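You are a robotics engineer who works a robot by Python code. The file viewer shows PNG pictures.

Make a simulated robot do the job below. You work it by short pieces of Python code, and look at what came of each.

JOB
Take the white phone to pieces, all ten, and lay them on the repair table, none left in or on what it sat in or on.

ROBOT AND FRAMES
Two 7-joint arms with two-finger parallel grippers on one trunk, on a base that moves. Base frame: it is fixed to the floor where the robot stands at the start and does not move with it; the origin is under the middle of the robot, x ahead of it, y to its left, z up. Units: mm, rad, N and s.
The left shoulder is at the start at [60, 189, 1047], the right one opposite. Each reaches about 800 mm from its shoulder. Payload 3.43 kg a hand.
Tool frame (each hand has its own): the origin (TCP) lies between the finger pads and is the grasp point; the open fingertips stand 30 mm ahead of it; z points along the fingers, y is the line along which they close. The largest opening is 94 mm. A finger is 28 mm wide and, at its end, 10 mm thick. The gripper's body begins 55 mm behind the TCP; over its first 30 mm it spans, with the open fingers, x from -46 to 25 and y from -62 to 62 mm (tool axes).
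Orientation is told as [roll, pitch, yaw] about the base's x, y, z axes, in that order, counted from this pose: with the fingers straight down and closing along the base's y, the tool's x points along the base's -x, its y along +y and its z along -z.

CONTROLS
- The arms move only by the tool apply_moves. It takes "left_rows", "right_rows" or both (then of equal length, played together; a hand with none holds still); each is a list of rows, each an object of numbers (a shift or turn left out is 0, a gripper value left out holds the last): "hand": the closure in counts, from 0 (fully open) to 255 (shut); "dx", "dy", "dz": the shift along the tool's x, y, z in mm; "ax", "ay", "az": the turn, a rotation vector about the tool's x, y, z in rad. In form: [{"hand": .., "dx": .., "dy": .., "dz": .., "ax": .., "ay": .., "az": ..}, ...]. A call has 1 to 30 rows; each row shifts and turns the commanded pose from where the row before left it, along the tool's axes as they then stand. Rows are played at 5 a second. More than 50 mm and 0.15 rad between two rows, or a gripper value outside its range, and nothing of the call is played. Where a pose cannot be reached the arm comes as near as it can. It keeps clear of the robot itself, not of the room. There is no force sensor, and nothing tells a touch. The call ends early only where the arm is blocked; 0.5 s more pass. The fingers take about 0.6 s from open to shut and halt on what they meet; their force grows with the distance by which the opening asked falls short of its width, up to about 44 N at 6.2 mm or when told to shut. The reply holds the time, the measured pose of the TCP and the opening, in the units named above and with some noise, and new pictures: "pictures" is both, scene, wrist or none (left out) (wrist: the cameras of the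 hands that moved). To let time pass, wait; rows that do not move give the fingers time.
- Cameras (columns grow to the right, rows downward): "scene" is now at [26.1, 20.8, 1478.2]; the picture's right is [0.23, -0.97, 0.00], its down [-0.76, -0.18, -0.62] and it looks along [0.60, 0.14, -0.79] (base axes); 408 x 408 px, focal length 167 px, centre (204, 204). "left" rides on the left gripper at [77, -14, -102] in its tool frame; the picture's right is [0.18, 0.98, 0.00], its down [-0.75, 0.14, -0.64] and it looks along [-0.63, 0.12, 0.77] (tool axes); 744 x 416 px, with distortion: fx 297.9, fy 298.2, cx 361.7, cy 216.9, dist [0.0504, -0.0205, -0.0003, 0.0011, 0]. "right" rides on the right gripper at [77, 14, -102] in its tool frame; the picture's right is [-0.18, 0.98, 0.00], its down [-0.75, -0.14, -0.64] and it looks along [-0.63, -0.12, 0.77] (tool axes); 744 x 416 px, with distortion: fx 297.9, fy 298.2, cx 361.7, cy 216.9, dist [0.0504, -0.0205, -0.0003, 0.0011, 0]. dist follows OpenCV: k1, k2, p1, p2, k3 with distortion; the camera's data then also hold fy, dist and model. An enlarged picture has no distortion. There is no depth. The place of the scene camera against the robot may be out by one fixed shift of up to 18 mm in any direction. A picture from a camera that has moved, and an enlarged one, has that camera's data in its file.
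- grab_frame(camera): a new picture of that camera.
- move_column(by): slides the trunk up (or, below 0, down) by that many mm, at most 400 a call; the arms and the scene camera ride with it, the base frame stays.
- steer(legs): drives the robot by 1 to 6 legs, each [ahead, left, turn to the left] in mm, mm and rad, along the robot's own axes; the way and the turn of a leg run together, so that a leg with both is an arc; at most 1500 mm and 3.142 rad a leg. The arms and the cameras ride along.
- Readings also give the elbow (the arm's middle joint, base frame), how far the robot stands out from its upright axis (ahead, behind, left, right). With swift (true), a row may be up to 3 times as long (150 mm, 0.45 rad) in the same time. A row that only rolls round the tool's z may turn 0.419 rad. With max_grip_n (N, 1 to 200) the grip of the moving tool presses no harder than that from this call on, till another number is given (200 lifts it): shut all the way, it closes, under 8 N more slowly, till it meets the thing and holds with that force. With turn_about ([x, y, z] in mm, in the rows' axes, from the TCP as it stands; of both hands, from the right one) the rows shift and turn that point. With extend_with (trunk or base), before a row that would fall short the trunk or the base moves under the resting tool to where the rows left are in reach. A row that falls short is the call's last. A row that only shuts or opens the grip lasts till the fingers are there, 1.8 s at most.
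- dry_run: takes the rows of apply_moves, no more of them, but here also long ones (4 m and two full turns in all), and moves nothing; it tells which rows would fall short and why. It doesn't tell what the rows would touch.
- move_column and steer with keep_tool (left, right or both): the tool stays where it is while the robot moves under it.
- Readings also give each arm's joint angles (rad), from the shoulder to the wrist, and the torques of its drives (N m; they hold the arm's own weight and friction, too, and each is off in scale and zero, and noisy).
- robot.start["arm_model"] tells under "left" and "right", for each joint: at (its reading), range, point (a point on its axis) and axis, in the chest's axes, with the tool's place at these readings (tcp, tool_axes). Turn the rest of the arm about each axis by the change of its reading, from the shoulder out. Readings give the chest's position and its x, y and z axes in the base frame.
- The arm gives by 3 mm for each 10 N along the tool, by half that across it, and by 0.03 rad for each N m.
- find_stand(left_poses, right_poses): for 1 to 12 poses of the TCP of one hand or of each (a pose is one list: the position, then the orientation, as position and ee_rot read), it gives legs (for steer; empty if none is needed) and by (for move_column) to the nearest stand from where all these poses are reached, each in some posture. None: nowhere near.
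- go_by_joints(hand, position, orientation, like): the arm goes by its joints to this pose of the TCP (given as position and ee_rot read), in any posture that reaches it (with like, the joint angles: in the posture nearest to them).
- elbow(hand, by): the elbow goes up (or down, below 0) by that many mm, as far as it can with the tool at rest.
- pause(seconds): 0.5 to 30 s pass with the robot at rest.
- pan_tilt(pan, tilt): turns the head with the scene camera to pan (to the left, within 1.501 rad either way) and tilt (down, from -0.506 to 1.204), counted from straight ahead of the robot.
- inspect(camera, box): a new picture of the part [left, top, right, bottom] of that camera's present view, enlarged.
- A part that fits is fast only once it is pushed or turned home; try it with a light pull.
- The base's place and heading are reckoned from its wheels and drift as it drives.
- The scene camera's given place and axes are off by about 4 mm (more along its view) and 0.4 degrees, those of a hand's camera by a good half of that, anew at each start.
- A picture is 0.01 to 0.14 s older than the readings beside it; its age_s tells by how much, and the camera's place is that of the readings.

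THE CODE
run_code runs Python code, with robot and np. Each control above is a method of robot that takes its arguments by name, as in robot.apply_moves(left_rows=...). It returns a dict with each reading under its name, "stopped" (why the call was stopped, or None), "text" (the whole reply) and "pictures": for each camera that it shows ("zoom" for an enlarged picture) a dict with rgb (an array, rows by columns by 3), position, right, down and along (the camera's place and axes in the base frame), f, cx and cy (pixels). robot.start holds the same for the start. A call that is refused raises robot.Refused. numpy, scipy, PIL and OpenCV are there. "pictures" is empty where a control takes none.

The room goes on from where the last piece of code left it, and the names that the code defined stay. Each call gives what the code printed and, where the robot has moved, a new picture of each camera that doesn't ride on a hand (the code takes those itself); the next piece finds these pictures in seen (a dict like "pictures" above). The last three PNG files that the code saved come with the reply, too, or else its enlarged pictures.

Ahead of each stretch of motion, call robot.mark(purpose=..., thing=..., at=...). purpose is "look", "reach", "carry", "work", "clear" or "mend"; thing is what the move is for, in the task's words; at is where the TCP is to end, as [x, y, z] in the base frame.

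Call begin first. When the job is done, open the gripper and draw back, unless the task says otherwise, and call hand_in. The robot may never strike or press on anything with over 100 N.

Request:
begin()

```text
The code runs in /workdir/runs/start0.
clock: 0.0
left_position: [365.8, 256.2, 1005.5]
left_ee_rot: [0.0, -0.002, 0.0]
left_finger_gap: 93.7
left_joint angles: [0.215, 0.017, 0.244, 1.972, 0.0, 0.909, -0.215]
left_joint torques: [0.24, -5.1, -5.04, -4.07, 0.05, -0.03, 0.05]
left_elbow: [134.8, 207.0, 1350.4]
right_position: [334.7, -101.2, 1022.7]
right_ee_rot: [0.0, 0.001, 0.001]
right_finger_gap: 94.0
right_joint angles: [-0.305, -0.072, 0.223, 2.039, 0.0, 0.951, 0.305]
right_joint torques: [-0.18, -6.18, -6.55, -4.69, -0.01, 0.01, 0.02]
right_elbow: [105.3, -173.8, 1356.6]
trunk travel left (down, up): [-619.0, 371.0]
robot x, y, heading: [5.8, -1.1, 0.001]
stands out: [413.0, 230.0, 318.0, 271.0]
chest position: [0.9, 0.4, 1047.2]
chest axes: [[1.0, 0.0, -0.0008], [0.0, 1.0, -0.0003], [0.0008, 0.0003, 1.0]]
head pan, tilt: [0.236, 0.902]
at 0 s; pictures: scene
```

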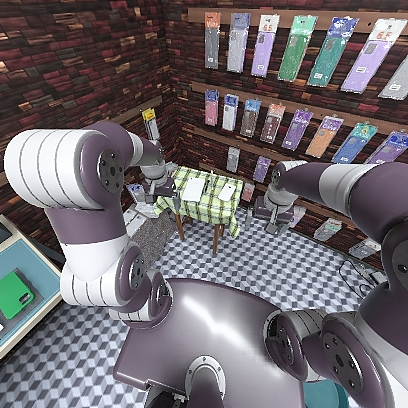

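```python
from PIL import Image
import cv2
print(robot.start.keys())
print(robot.start["arm_model"])
print(robot.start['text'])
r=robot.inspect(camera="scene", box=[150,150,260,260])
z=r['pictures']['zoom']; print({k:v for k,v in z.items() if k!='rgb'}, z['rgb'].shape)
Image.fromarray(z['rgb']).save('z.png')
for c in ['left','right']:
    r=robot.grab_frame(camera=c)
    p=r['pictures'][c]; print({k:v for k,v in p.items() if k!='rgb'})
    Image.fromarray(p['rgb']).save(c+'.png')
```

```text
dict_keys(['stopped', 'text', 'clock', 'left_position', 'left_ee_rot', 'left_finger_gap', 'left_joint angles', 'left_joint torques', 'left_elbow', 'right_position', 'right_ee_rot', 'right_finger_gap', 'right_joint angles', 'right_joint torques', 'right_elbow', 'trunk travel left (down, up)', 'robot x, y, heading', 'stands out', 'chest position', 'chest axes', 'head pan, tilt', 'pictures', 'arm_model'])
{'left': {'at': [0.21468, 0.01693, 0.24417, 1.97187, -0.00017, 0.90879, -0.21468], 'range': [[-2.25147, 2.25147], [-0.31416, 2.70526], [-0.45379, 1.65806], [0.03491, 2.56563], [-2.86234, 2.86234], [-2.00713, 0.95993], [-3.00197, 3.00197]], 'point': [[59.3, 188.5, -99.5], [59.2, 188.5, 0.5], [61.7, 189.0, 159.3], [134.3, 204.8, 303.7], [221.9, 223.9, 278.0], [363.7, 254.9, 165.0], [363.8, 254.9, 95.0]], 'axis': [[-0.0008, -0.0003, 1.0], [-0.2131, 0.977, 0.0002], [-0.2131, 0.977, 0.0002], [-0.2131, 0.977, 0.0002], [-0.7711, -0.1683, 0.6141], [-0.213, 0.9771, 0.0002], [-0.0008, -0.0004, 1.0]], 'slides': [False, False, False, False, False, False, False], 'tcp': [363.9, 254.9, -40.0], 'tool_axes': [[-1.0, 0.0, -0.0008], [0.0, 1.0, 0.0004], [0.0008, 0.0004, -1.0]]}, 'right': {'at': [-0.30596, -0.07173, 0.22323, 2.03907, -0.00017, 0.95138, 0.30578], 'range': [[-2.25147, 2.25147], [-0.31416,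 2.70526], [-0.45379, 1.65806], [0.03491, 2.56563], [-2.86234, 2.86234], [-2.00713, 0.95993], [-3.00197, 3.00197]], 'point': [[59.3, -189.1, -99.6], [59.2, -189.2, 0.4], [48.2, -192.7, 158.7], [103.6, -175.2, 310.5], [190.0, -147.9, 288.5], [332.9, -102.8, 181.9], [332.9, -102.7, 111.9]], 'axis': [[0.0008, 0.0003, -1.0], [-0.3011, 0.9536, 0.0001], [-0.3011, 0.9536, 0.0001], [-0.3011, 0.9536, 0.0001], [0.7768, 0.2454, -0.58], [-0.3012, 0.9536, 0.0], [0.0007, 0.0002, -1.0]], 'slides': [False, False, False, False, False, False, False], 'tcp': [333.0, -102.7, -23.1], 'tool_axes': [[-1.0, -0.0001, -0.0007], [-0.0001, 1.0, 0.0002], [0.0007, 0.0002, -1.0]]}}
clock: 0.0
left_position: [365.8, 256.2, 1005.5]
left_ee_rot: [0.0, -0.002, 0.0]
left_finger_gap: 93.7
left_joint angles: [0.215, 0.017, 0.244, 1.972, 0.0, 0.909, -0.215]
left_joint torques: [0.24, -5.1, -5.04, -4.07, 0.05, -0.03, 0.05]
left_elbow: [134.8, 207.0, 1350.4]
right_position: [334.7, -101.2, 1022.7]
right_ee_rot: [0.0, 0.001, 0.001]
right_finger_gap: 94.0
right_joint angles: [-0.305, -0.072, 0.223, 2.039, 0.0, 0.951, 0.305]
right_joint torques: [-0.18, -6.18, -6.55, -4.69, -0.01, 0.01, 0.02]
right_elbow: [105.3, -173.8, 1356.6]
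trunk travel left (down, up): [-619.0, 371.0]
robot x, y, heading: [5.8, -1.1, 0.001]
stands out: [413.0, 230.0, 318.0, 271.0]
chest position: [0.9, 0.4, 1047.2]
chest axes: [[1.0, 0.0, -0.0008], [0.0, 1.0, -0.0003], [0.0008, 0.0003, 1.0]]
head pan, tilt: [0.236, 0.902]
{'position': array([  26.1,   20.8, 1478.2]), 'right': array([ 2.330e-01, -9.725e-01,  1.000e-04]), 'down': array([-0.7635, -0.183 , -0.6194]), 'along': array([ 0.6023,  0.1442, -0.7851]), 'f': 619.9, 'cx': 200.3, 'cy': 200.3, 'age_s': 0.037} (408, 408, 3)
{'position': array([ 288.9,  239.6, 1106.2]), 'right': array([-1.838e-01,  9.830e-01,  6.000e-04]), 'down': array([0.7543, 0.1406, 0.6413]), 'along': array([ 0.6304,  0.1183, -0.7673]), 'f': 297.9, 'cx': 361.7, 'cy': 216.9, 'fy': 298.2, 'dist': array([ 0.0504, -0.0205, -0.0003,  0.0011,  0.    ]), 'model': 'radial', 'age_s': 0.018}
{'position': array([ 257. ,  -88.1, 1125. ]), 'right': array([ 1.840e-01,  9.829e-01, -1.000e-04]), 'down': array([ 0.7537, -0.141 ,  0.6418]), 'along': array([ 0.6309, -0.1182, -0.7669]), 'f': 297.9, 'cx': 361.7, 'cy': 216.9, 'fy': 298.2, 'dist': array([ 0.0504, -0.0205, -0.0003,  0.0011,  0.    ]), 'model': 'radial', 'age_s': 0.03}
at 0 s; pictures: z.png, left.png, right.png
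```

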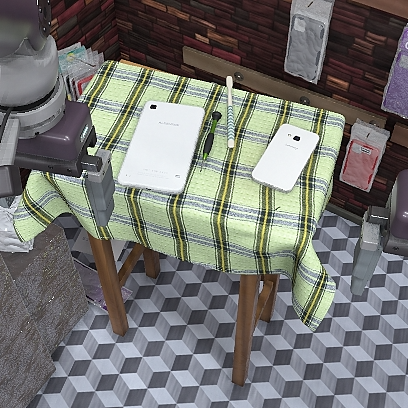

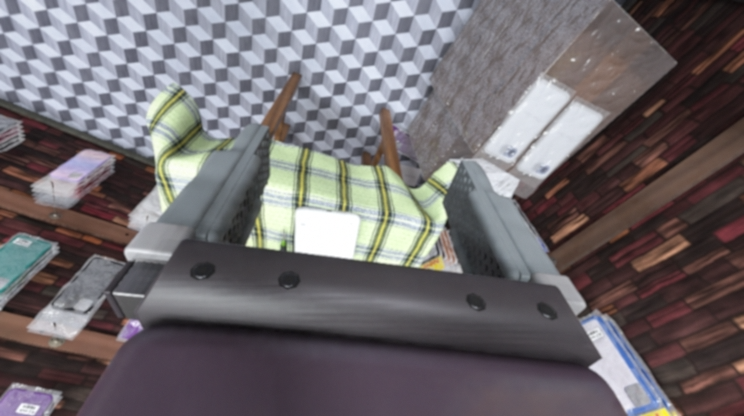

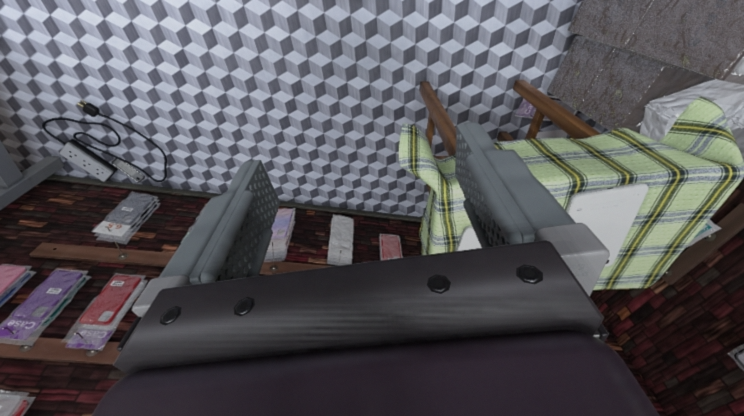

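```python
def zoom(cam, box, name=None, scale=2):
    r=robot.inspect(camera=cam, box=[int(b) for b in box])
    z=r['pictures']['zoom']
    if name:
        im=Image.fromarray(z['rgb'])
        if scale!=1: im=im.resize((int(im.width*scale),int(im.height*scale)),Image.LANCZOS)
        im.save(name+'.png')
    return z
z1=zoom('scene',[0,210,130,340],'a')
z2=zoom('scene',[175,160,245,230],'b')
z3=zoom('scene',[0,0,408,408],'c',2.5)
```

```text
at 0 s; pictures: a.png, b.png, c.png
```

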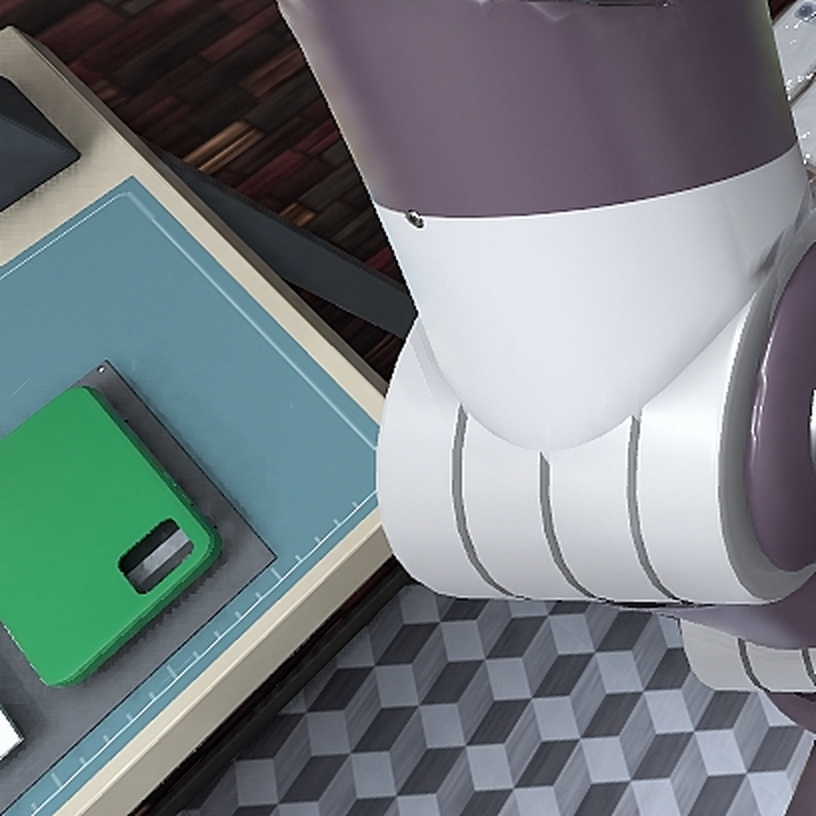

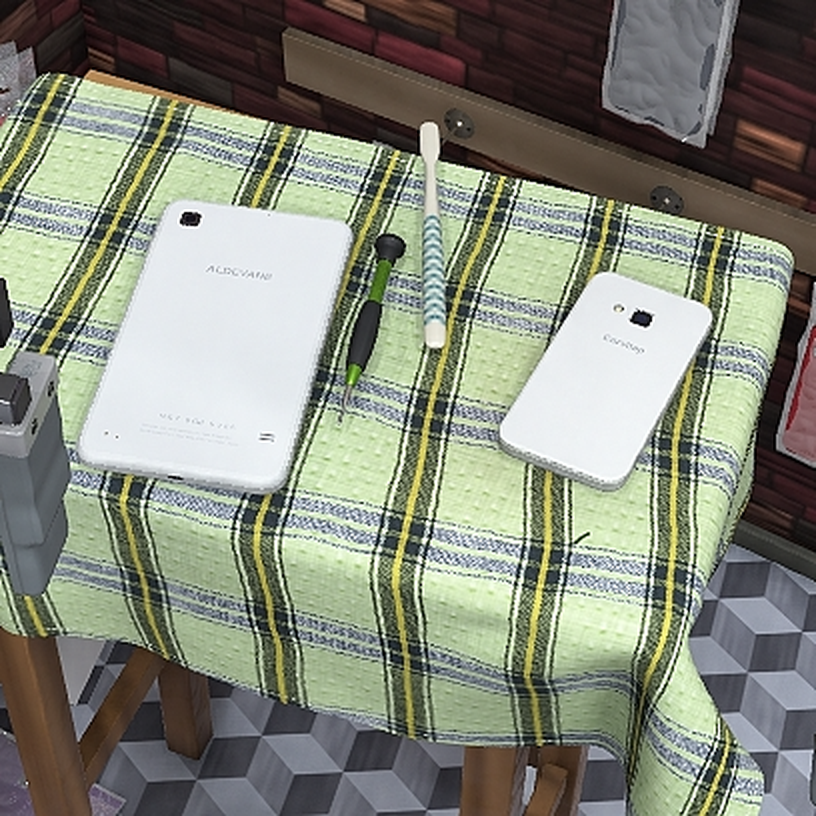

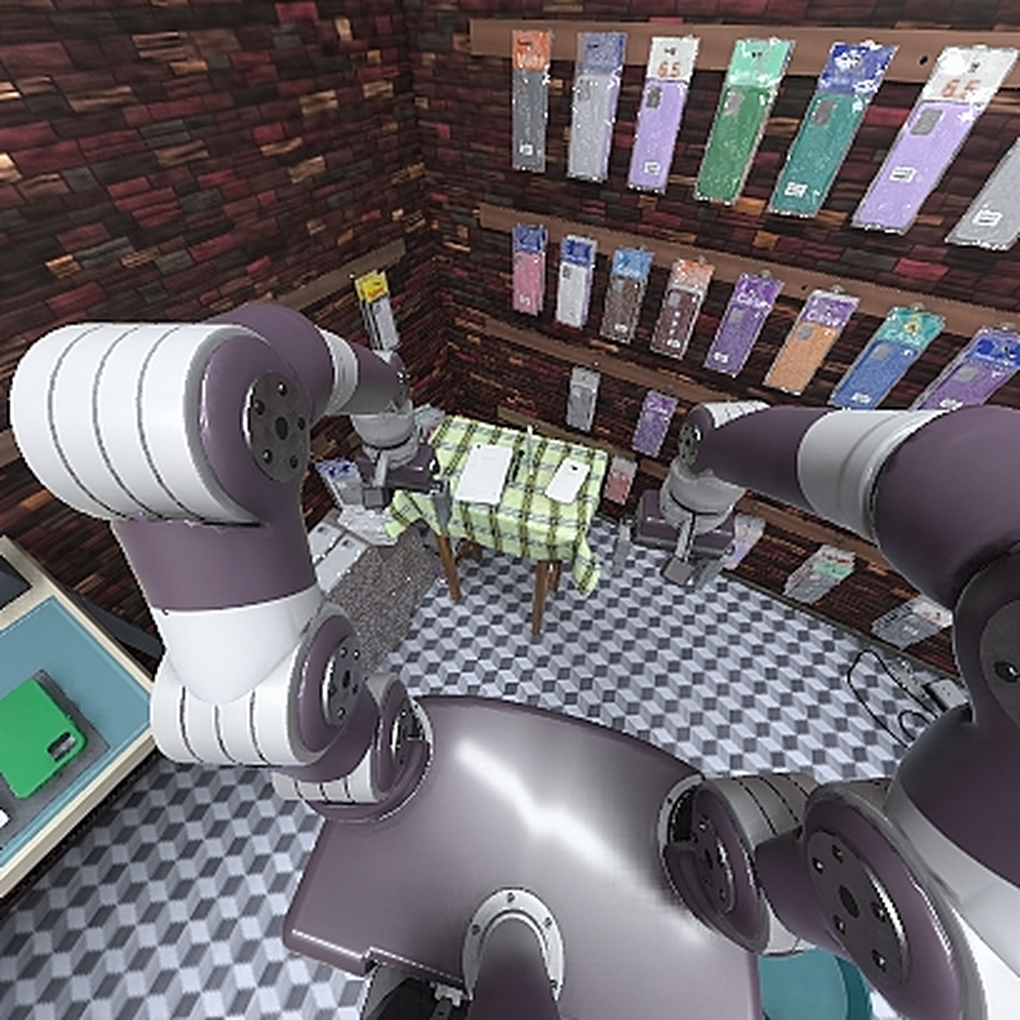

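```python
robot.mark(purpose="look", thing="repair table", at=[365.8,256.2,1005.5])
r=robot.pan_tilt(pan=1.5, tilt=0.85)
print(r['text'])
z3=zoom('scene',[0,0,408,408],'c',2.5)
print({k:v for k,v in z3.items() if k!='rgb'})
```

```text
clock: 1.8
left_position: [365.6, 256.3, 1005.8]
left_ee_rot: [0.0, 0.0, 0.0]
left_finger_gap: 93.7
left_joint angles: [0.215, 0.017, 0.244, 1.972, 0.0, 0.911, -0.215]
left_joint torques: [0.7, -5.27, -5.33, -4.48, 0.03, 0.0, 0.03]
left_elbow: [134.8, 207.0, 1350.4]
right_position: [334.5, -101.1, 1023.0]
right_ee_rot: [0.0, 0.003, 0.001]
right_finger_gap: 94.0
right_joint angles: [-0.307, -0.072, 0.222, 2.039, 0.0, 0.953, 0.307]
right_joint torques: [-0.05, -5.99, -6.64, -4.61, 0.0, 0.02, 0.02]
right_elbow: [105.3, -173.8, 1356.6]
trunk travel left (down, up): [-619.0, 371.0]
robot x, y, heading: [5.8, -1.1, 0.001]
stands out: [413.0, 230.0, 318.0, 271.0]
chest position: [0.9, 0.5, 1047.2]
chest axes: [[1.0, 0.0, -0.0008], [0.0, 1.0, -0.0004], [0.0008, 0.0004, 1.0]]
head pan, tilt: [1.497, 0.852]
{'position': array([ -52.1,   91.1, 1482.8]), 'right': array([ 9.973e-01, -7.400e-02, -7.000e-04]), 'down': array([-0.0562, -0.7503, -0.6587]), 'along': array([ 0.0482,  0.6569, -0.7524]), 'f': 167.1, 'cx': 204.0, 'cy': 204.0, 'age_s': 0.035}
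at 2 s; pictures: scene, c.png
```

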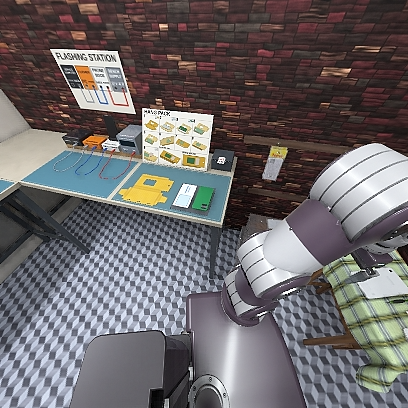

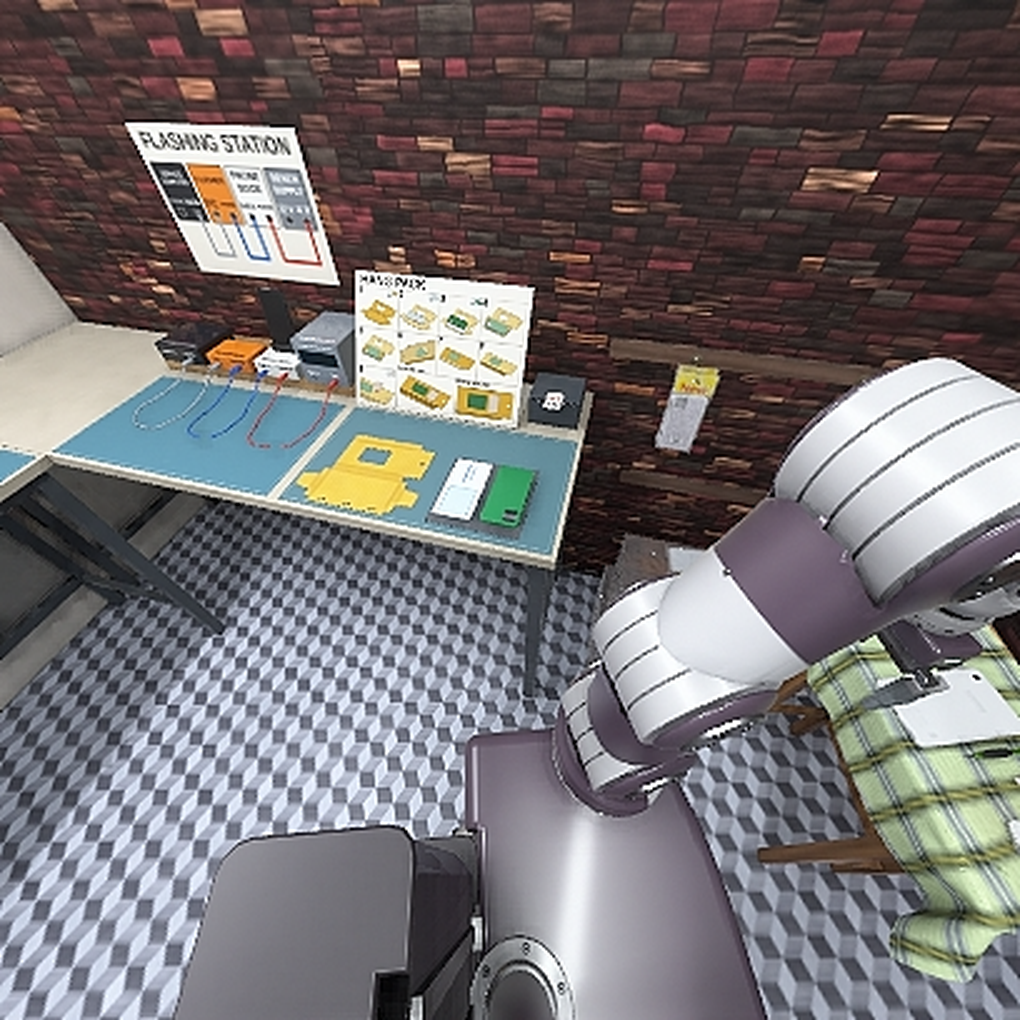

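```python
z1=zoom('scene',[135,100,245,230],'a')
z2=zoom('scene',[40,40,160,200],'b')
z3=zoom('scene',[0,100,100,260],'c')
```

```text
at 2 s; pictures: a.png, b.png, c.png
```

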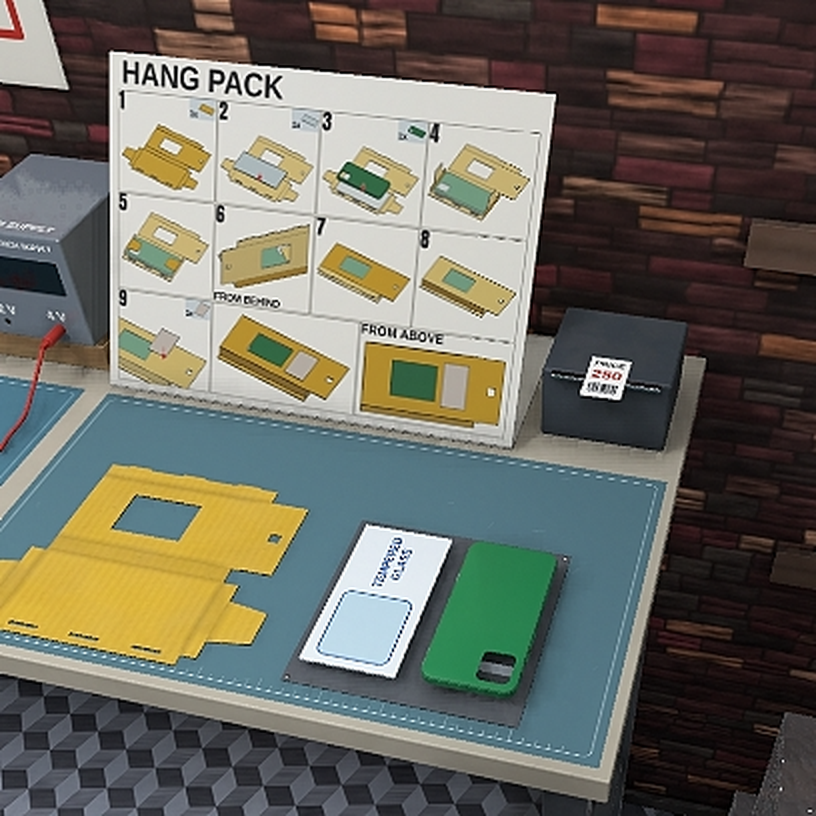

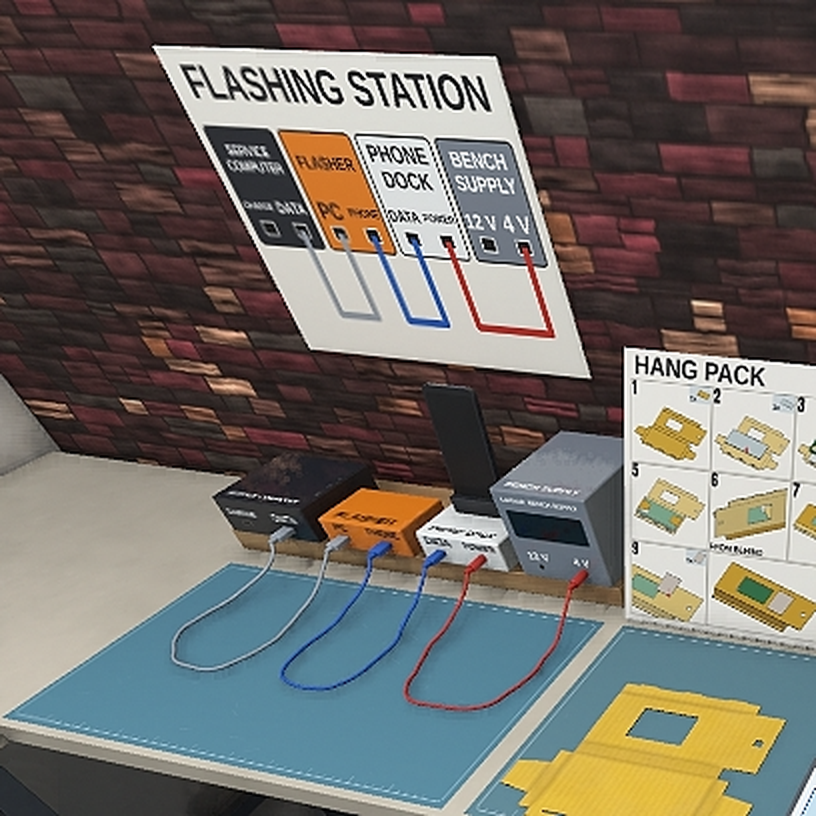

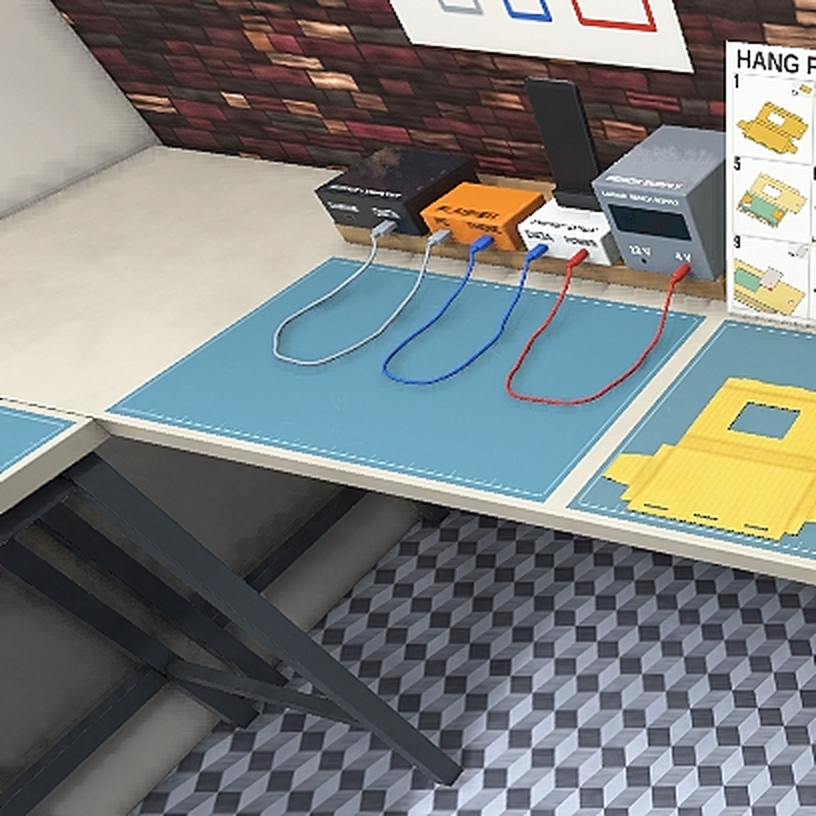

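```python
robot.mark(purpose="look", thing="repair table and white phone", at=[365.8,256.2,1005.5])
r=robot.pan_tilt(pan=-1.5, tilt=0.7)
z3=zoom('scene',[0,0,408,408],'c',2.5)
print({k:v for k,v in z3.items() if k!='rgb'})
```

```text
{'position': array([ -51.6,  -99. , 1497.4]), 'right': array([-9.974e-01, -7.250e-02,  8.000e-04]), 'down': array([-0.0472,  0.6412, -0.7659]), 'along': array([ 0.0551, -0.7639, -0.6429]), 'f': 167.1, 'cx': 204.0, 'cy': 204.0, 'age_s': 0.021}
at 5 s; pictures: scene, c.png
```

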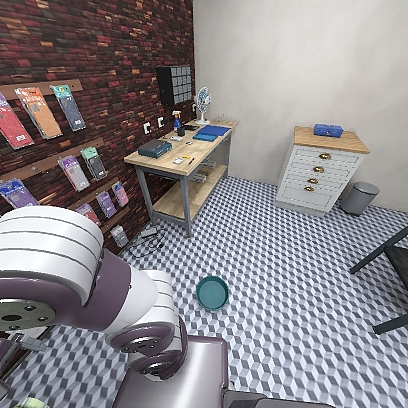

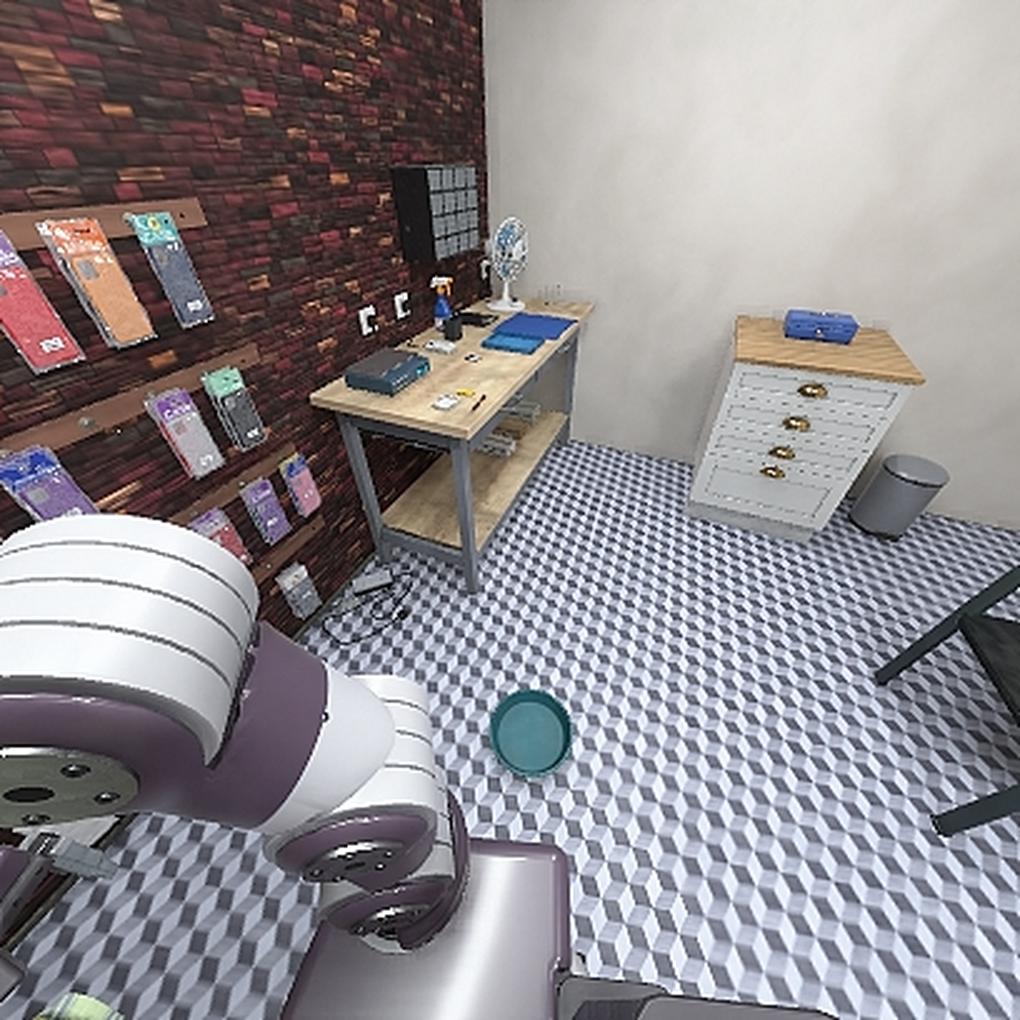

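```python
z1=zoom('scene',[125,125,200,200],'a')
z2=zoom('scene',[165,85,245,165],'b')
z3=zoom('scene',[280,110,380,210],'c')
```

```text
at 5 s; pictures: a.png, b.png, c.png
```

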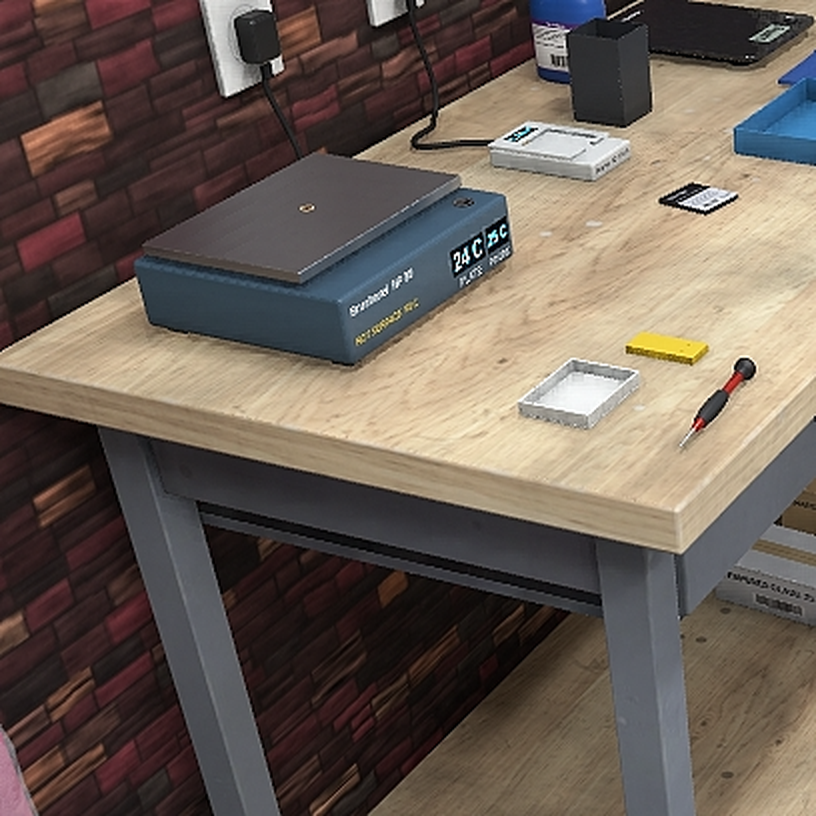

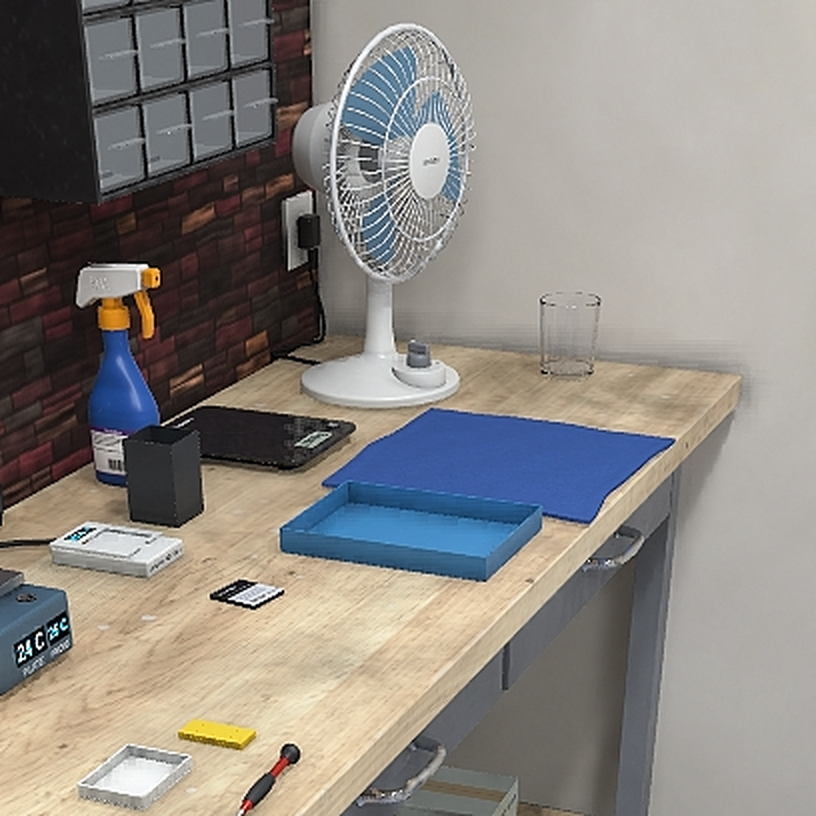

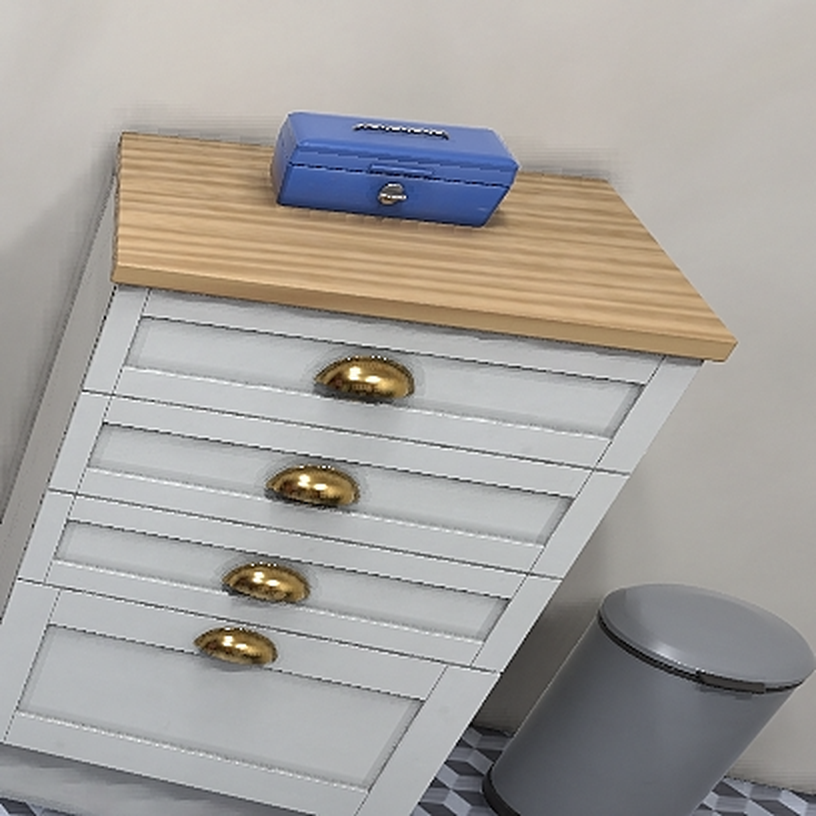

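```python
robot.mark(purpose="look", thing="repair table and white phone", at=[345,-285,1005.5])
r=robot.steer(legs=[[0,0,-1.2]])
print(r['text'])
z3=zoom('scene',[0,0,408,408],'c',2.5)
print({k:v for k,v in z3.items() if k!='rgb'})
```

```text
clock: 8.1
left_position: [381.1, -231.0, 1006.2]
left_ee_rot: [-0.001, 0.001, -1.156]
left_finger_gap: 93.7
left_joint angles: [0.215, 0.017, 0.244, 1.972, 0.0, 0.911, -0.215]
left_joint torques: [0.94, -5.71, -5.29, -4.42, 0.09, -0.04, 0.03]
left_elbow: [242.6, -37.6, 1349.4]
right_position: [42.0, -346.9, 1023.5]
right_ee_rot: [0.0, 0.002, -1.156]
right_finger_gap: 94.0
right_joint angles: [-0.305, -0.072, 0.222, 2.039, 0.0, 0.953, 0.305]
right_joint torques: [-0.39, -5.8, -6.64, -4.77, -0.05, 0.07, 0.05]
right_elbow: [-117.6, -168.1, 1358.1]
trunk travel left (down, up): [-619.0, 371.0]
robot x, y, heading: [1.2, -2.5, -1.152]
stands out: [413.0, 258.0, 318.0, 271.0]
chest position: [0.9, -0.7, 1047.0]
chest axes: [[0.4031, -0.9151, -0.0008], [0.9151, 0.4031, -0.0002], [0.0005, -0.0006, 1.0]]
head pan, tilt: [-1.497, 0.698]
{'position': array([-111.6,    7.2, 1497.4]), 'right': array([-4.684e-01,  8.835e-01,  8.000e-04]), 'down': array([ 0.5679,  0.3017, -0.7658]), 'along': array([-0.6769, -0.3583, -0.643 ]), 'f': 167.1, 'cx': 204.0, 'cy': 204.0, 'age_s': 0.042}
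at 8 s; pictures: scene, c.png
```

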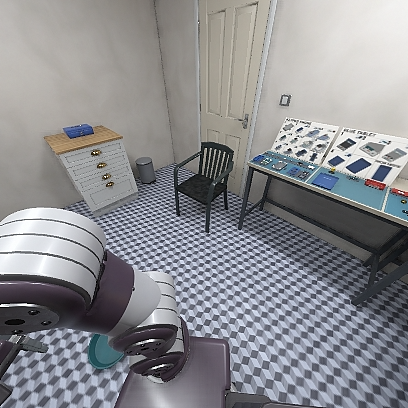

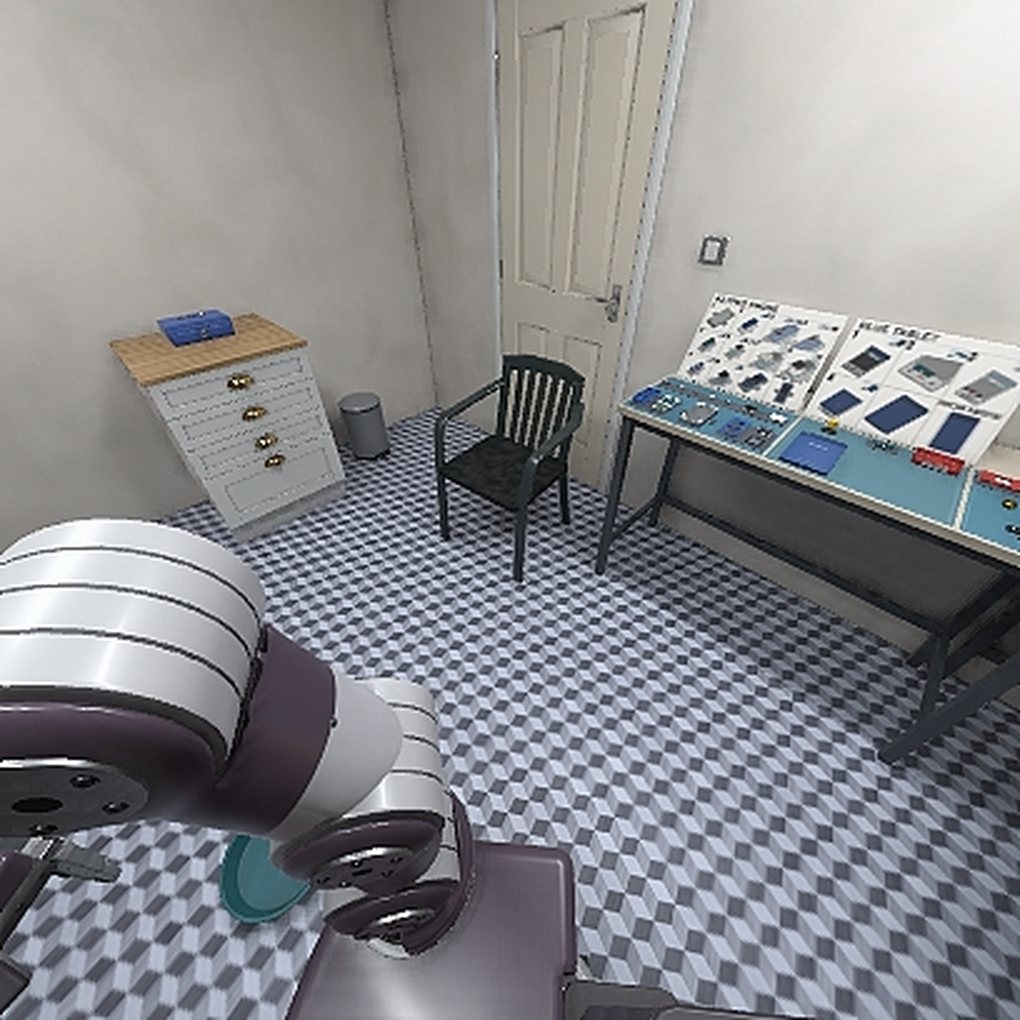

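```python
z1=zoom('scene',[245,110,340,205],'a',2.5)
z2=zoom('scene',[310,120,408,218],'b',2.5)
z3=zoom('scene',[348,170,408,230],'c')
```

```text
at 8 s; pictures: a.png, b.png, c.png
```

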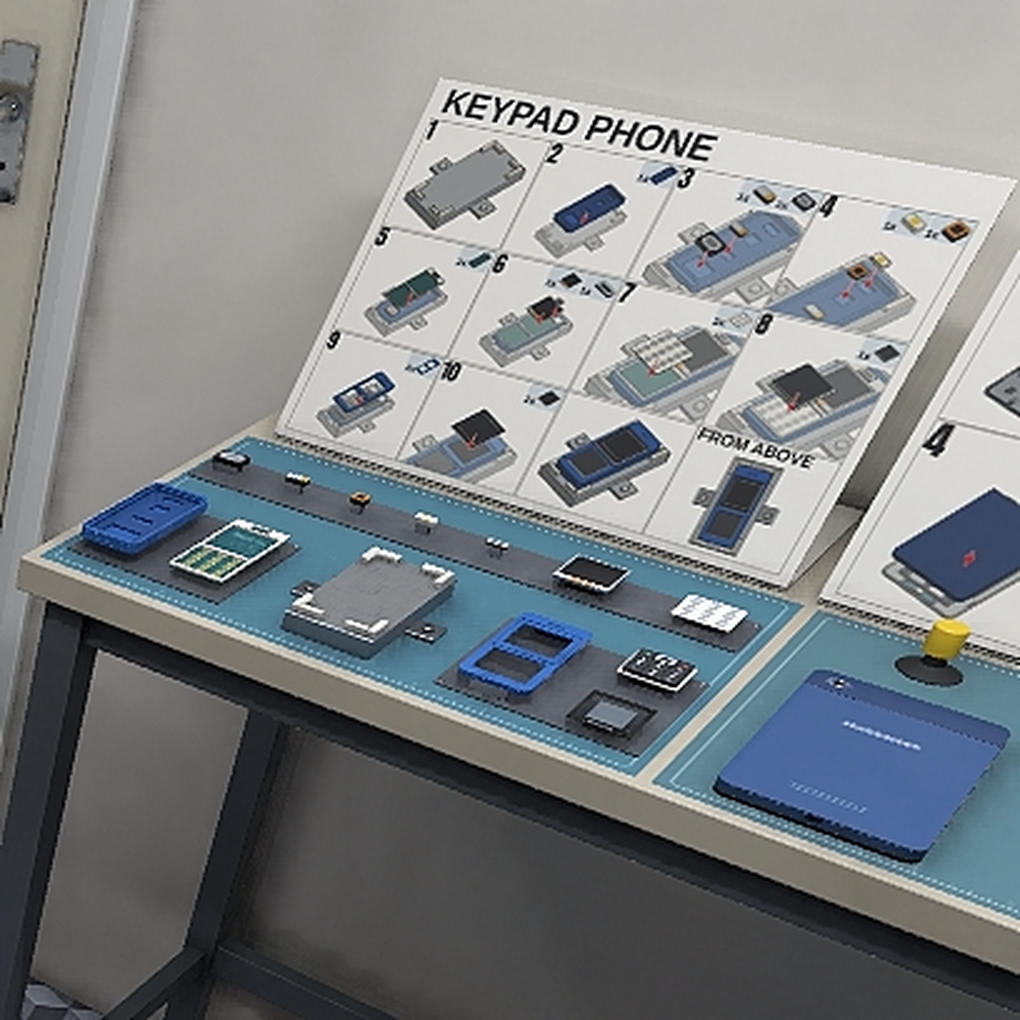

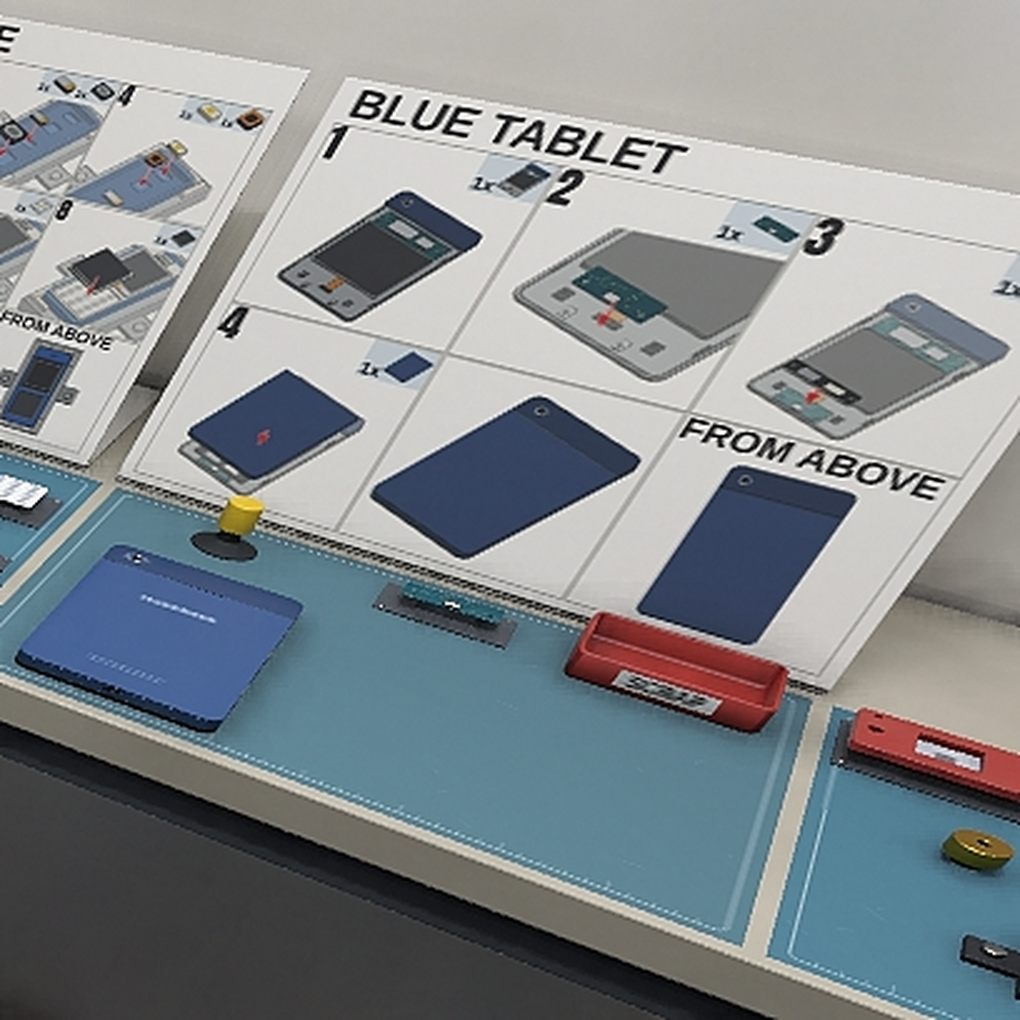

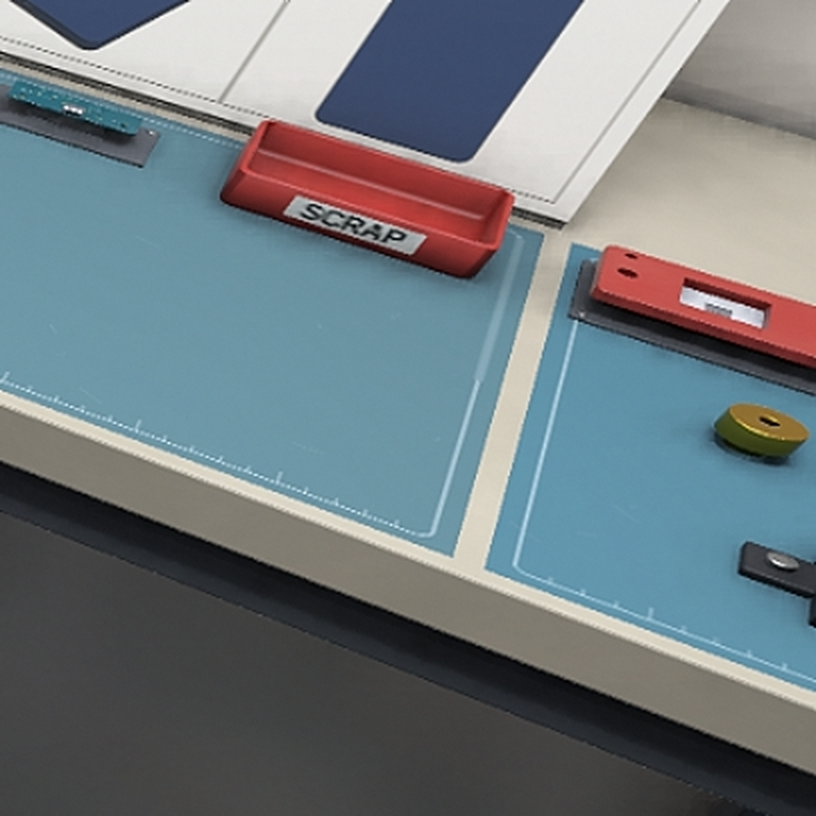

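```python
robot.mark(purpose="reach", thing="white phone", at=[495,-50,1023])
r=robot.steer(legs=[[0,0,1.19],[160,50,0]])
print(r['text'])
r=robot.pan_tilt(pan=0.05, tilt=0.95)
print(r['text'])
z3=zoom('scene',[0,0,408,408],'c',2.5)
z1=zoom('scene',[130,130,270,270],'a',2.5)
```

```text
clock: 12.9
left_position: [529.3, 304.4, 1005.3]
left_ee_rot: [-0.002, 0.003, -0.003]
left_finger_gap: 93.7
left_joint angles: [0.215, 0.017, 0.244, 1.97, 0.0, 0.911, -0.215]
left_joint torques: [0.76, -5.44, -5.4, -4.09, 0.08, 0.02, 0.0]
left_elbow: [300.9, 255.3, 1349.7]
right_position: [497.0, -53.5, 1022.2]
right_ee_rot: [0.0, 0.005, -0.003]
right_finger_gap: 94.0
right_joint angles: [-0.305, -0.072, 0.222, 2.039, 0.0, 0.955, 0.305]
right_joint torques: [-0.36, -6.58, -6.77, -4.67, -0.03, 0.07, 0.03]
right_elbow: [267.5, -125.8, 1355.1]
trunk travel left (down, up): [-619.0, 371.0]
robot x, y, heading: [164.5, 51.9, -0.004]
stands out: [414.0, 262.0, 318.0, 270.0]
chest position: [163.1, 50.2, 1046.3]
chest axes: [[1.0, -0.0027, -0.0018], [0.0027, 1.0, -0.0006], [0.0018, 0.0006, 1.0]]
head pan, tilt: [-1.497, 0.698]
clock: 15.0
left_position: [528.6, 304.9, 1005.3]
left_ee_rot: [-0.002, 0.001, -0.003]
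left_finger_gap: 93.7
left_joint angles: [0.215, 0.017, 0.244, 1.972, 0.0, 0.911, -0.215]
left_joint torques: [0.5, -5.36, -5.14, -4.1, 0.06, -0.03, 0.03]
left_elbow: [297.7, 252.9, 1349.3]
right_position: [496.3, -52.7, 1023.5]
right_ee_rot: [0.002, 0.003, -0.003]
right_finger_gap: 94.0
right_joint angles: [-0.307, -0.072, 0.222, 2.039, 0.0, 0.953, 0.307]
right_joint torques: [-0.15, -6.12, -6.64, -4.59, 0.0, 0.04, 0.0]
right_elbow: [266.5, -121.8, 1358.6]
trunk travel left (down, up): [-619.0, 371.0]
robot x, y, heading: [164.4, 51.9, -0.004]
stands out: [413.0, 262.0, 318.0, 271.0]
chest position: [161.7, 50.3, 1046.4]
chest axes: [[1.0, -0.0028, -0.0008], [0.0028, 1.0, -0.0003], [0.0008, 0.0003, 1.0]]
head pan, tilt: [0.049, 0.949]
at 15 s; pictures: scene, c.png, a.png
```

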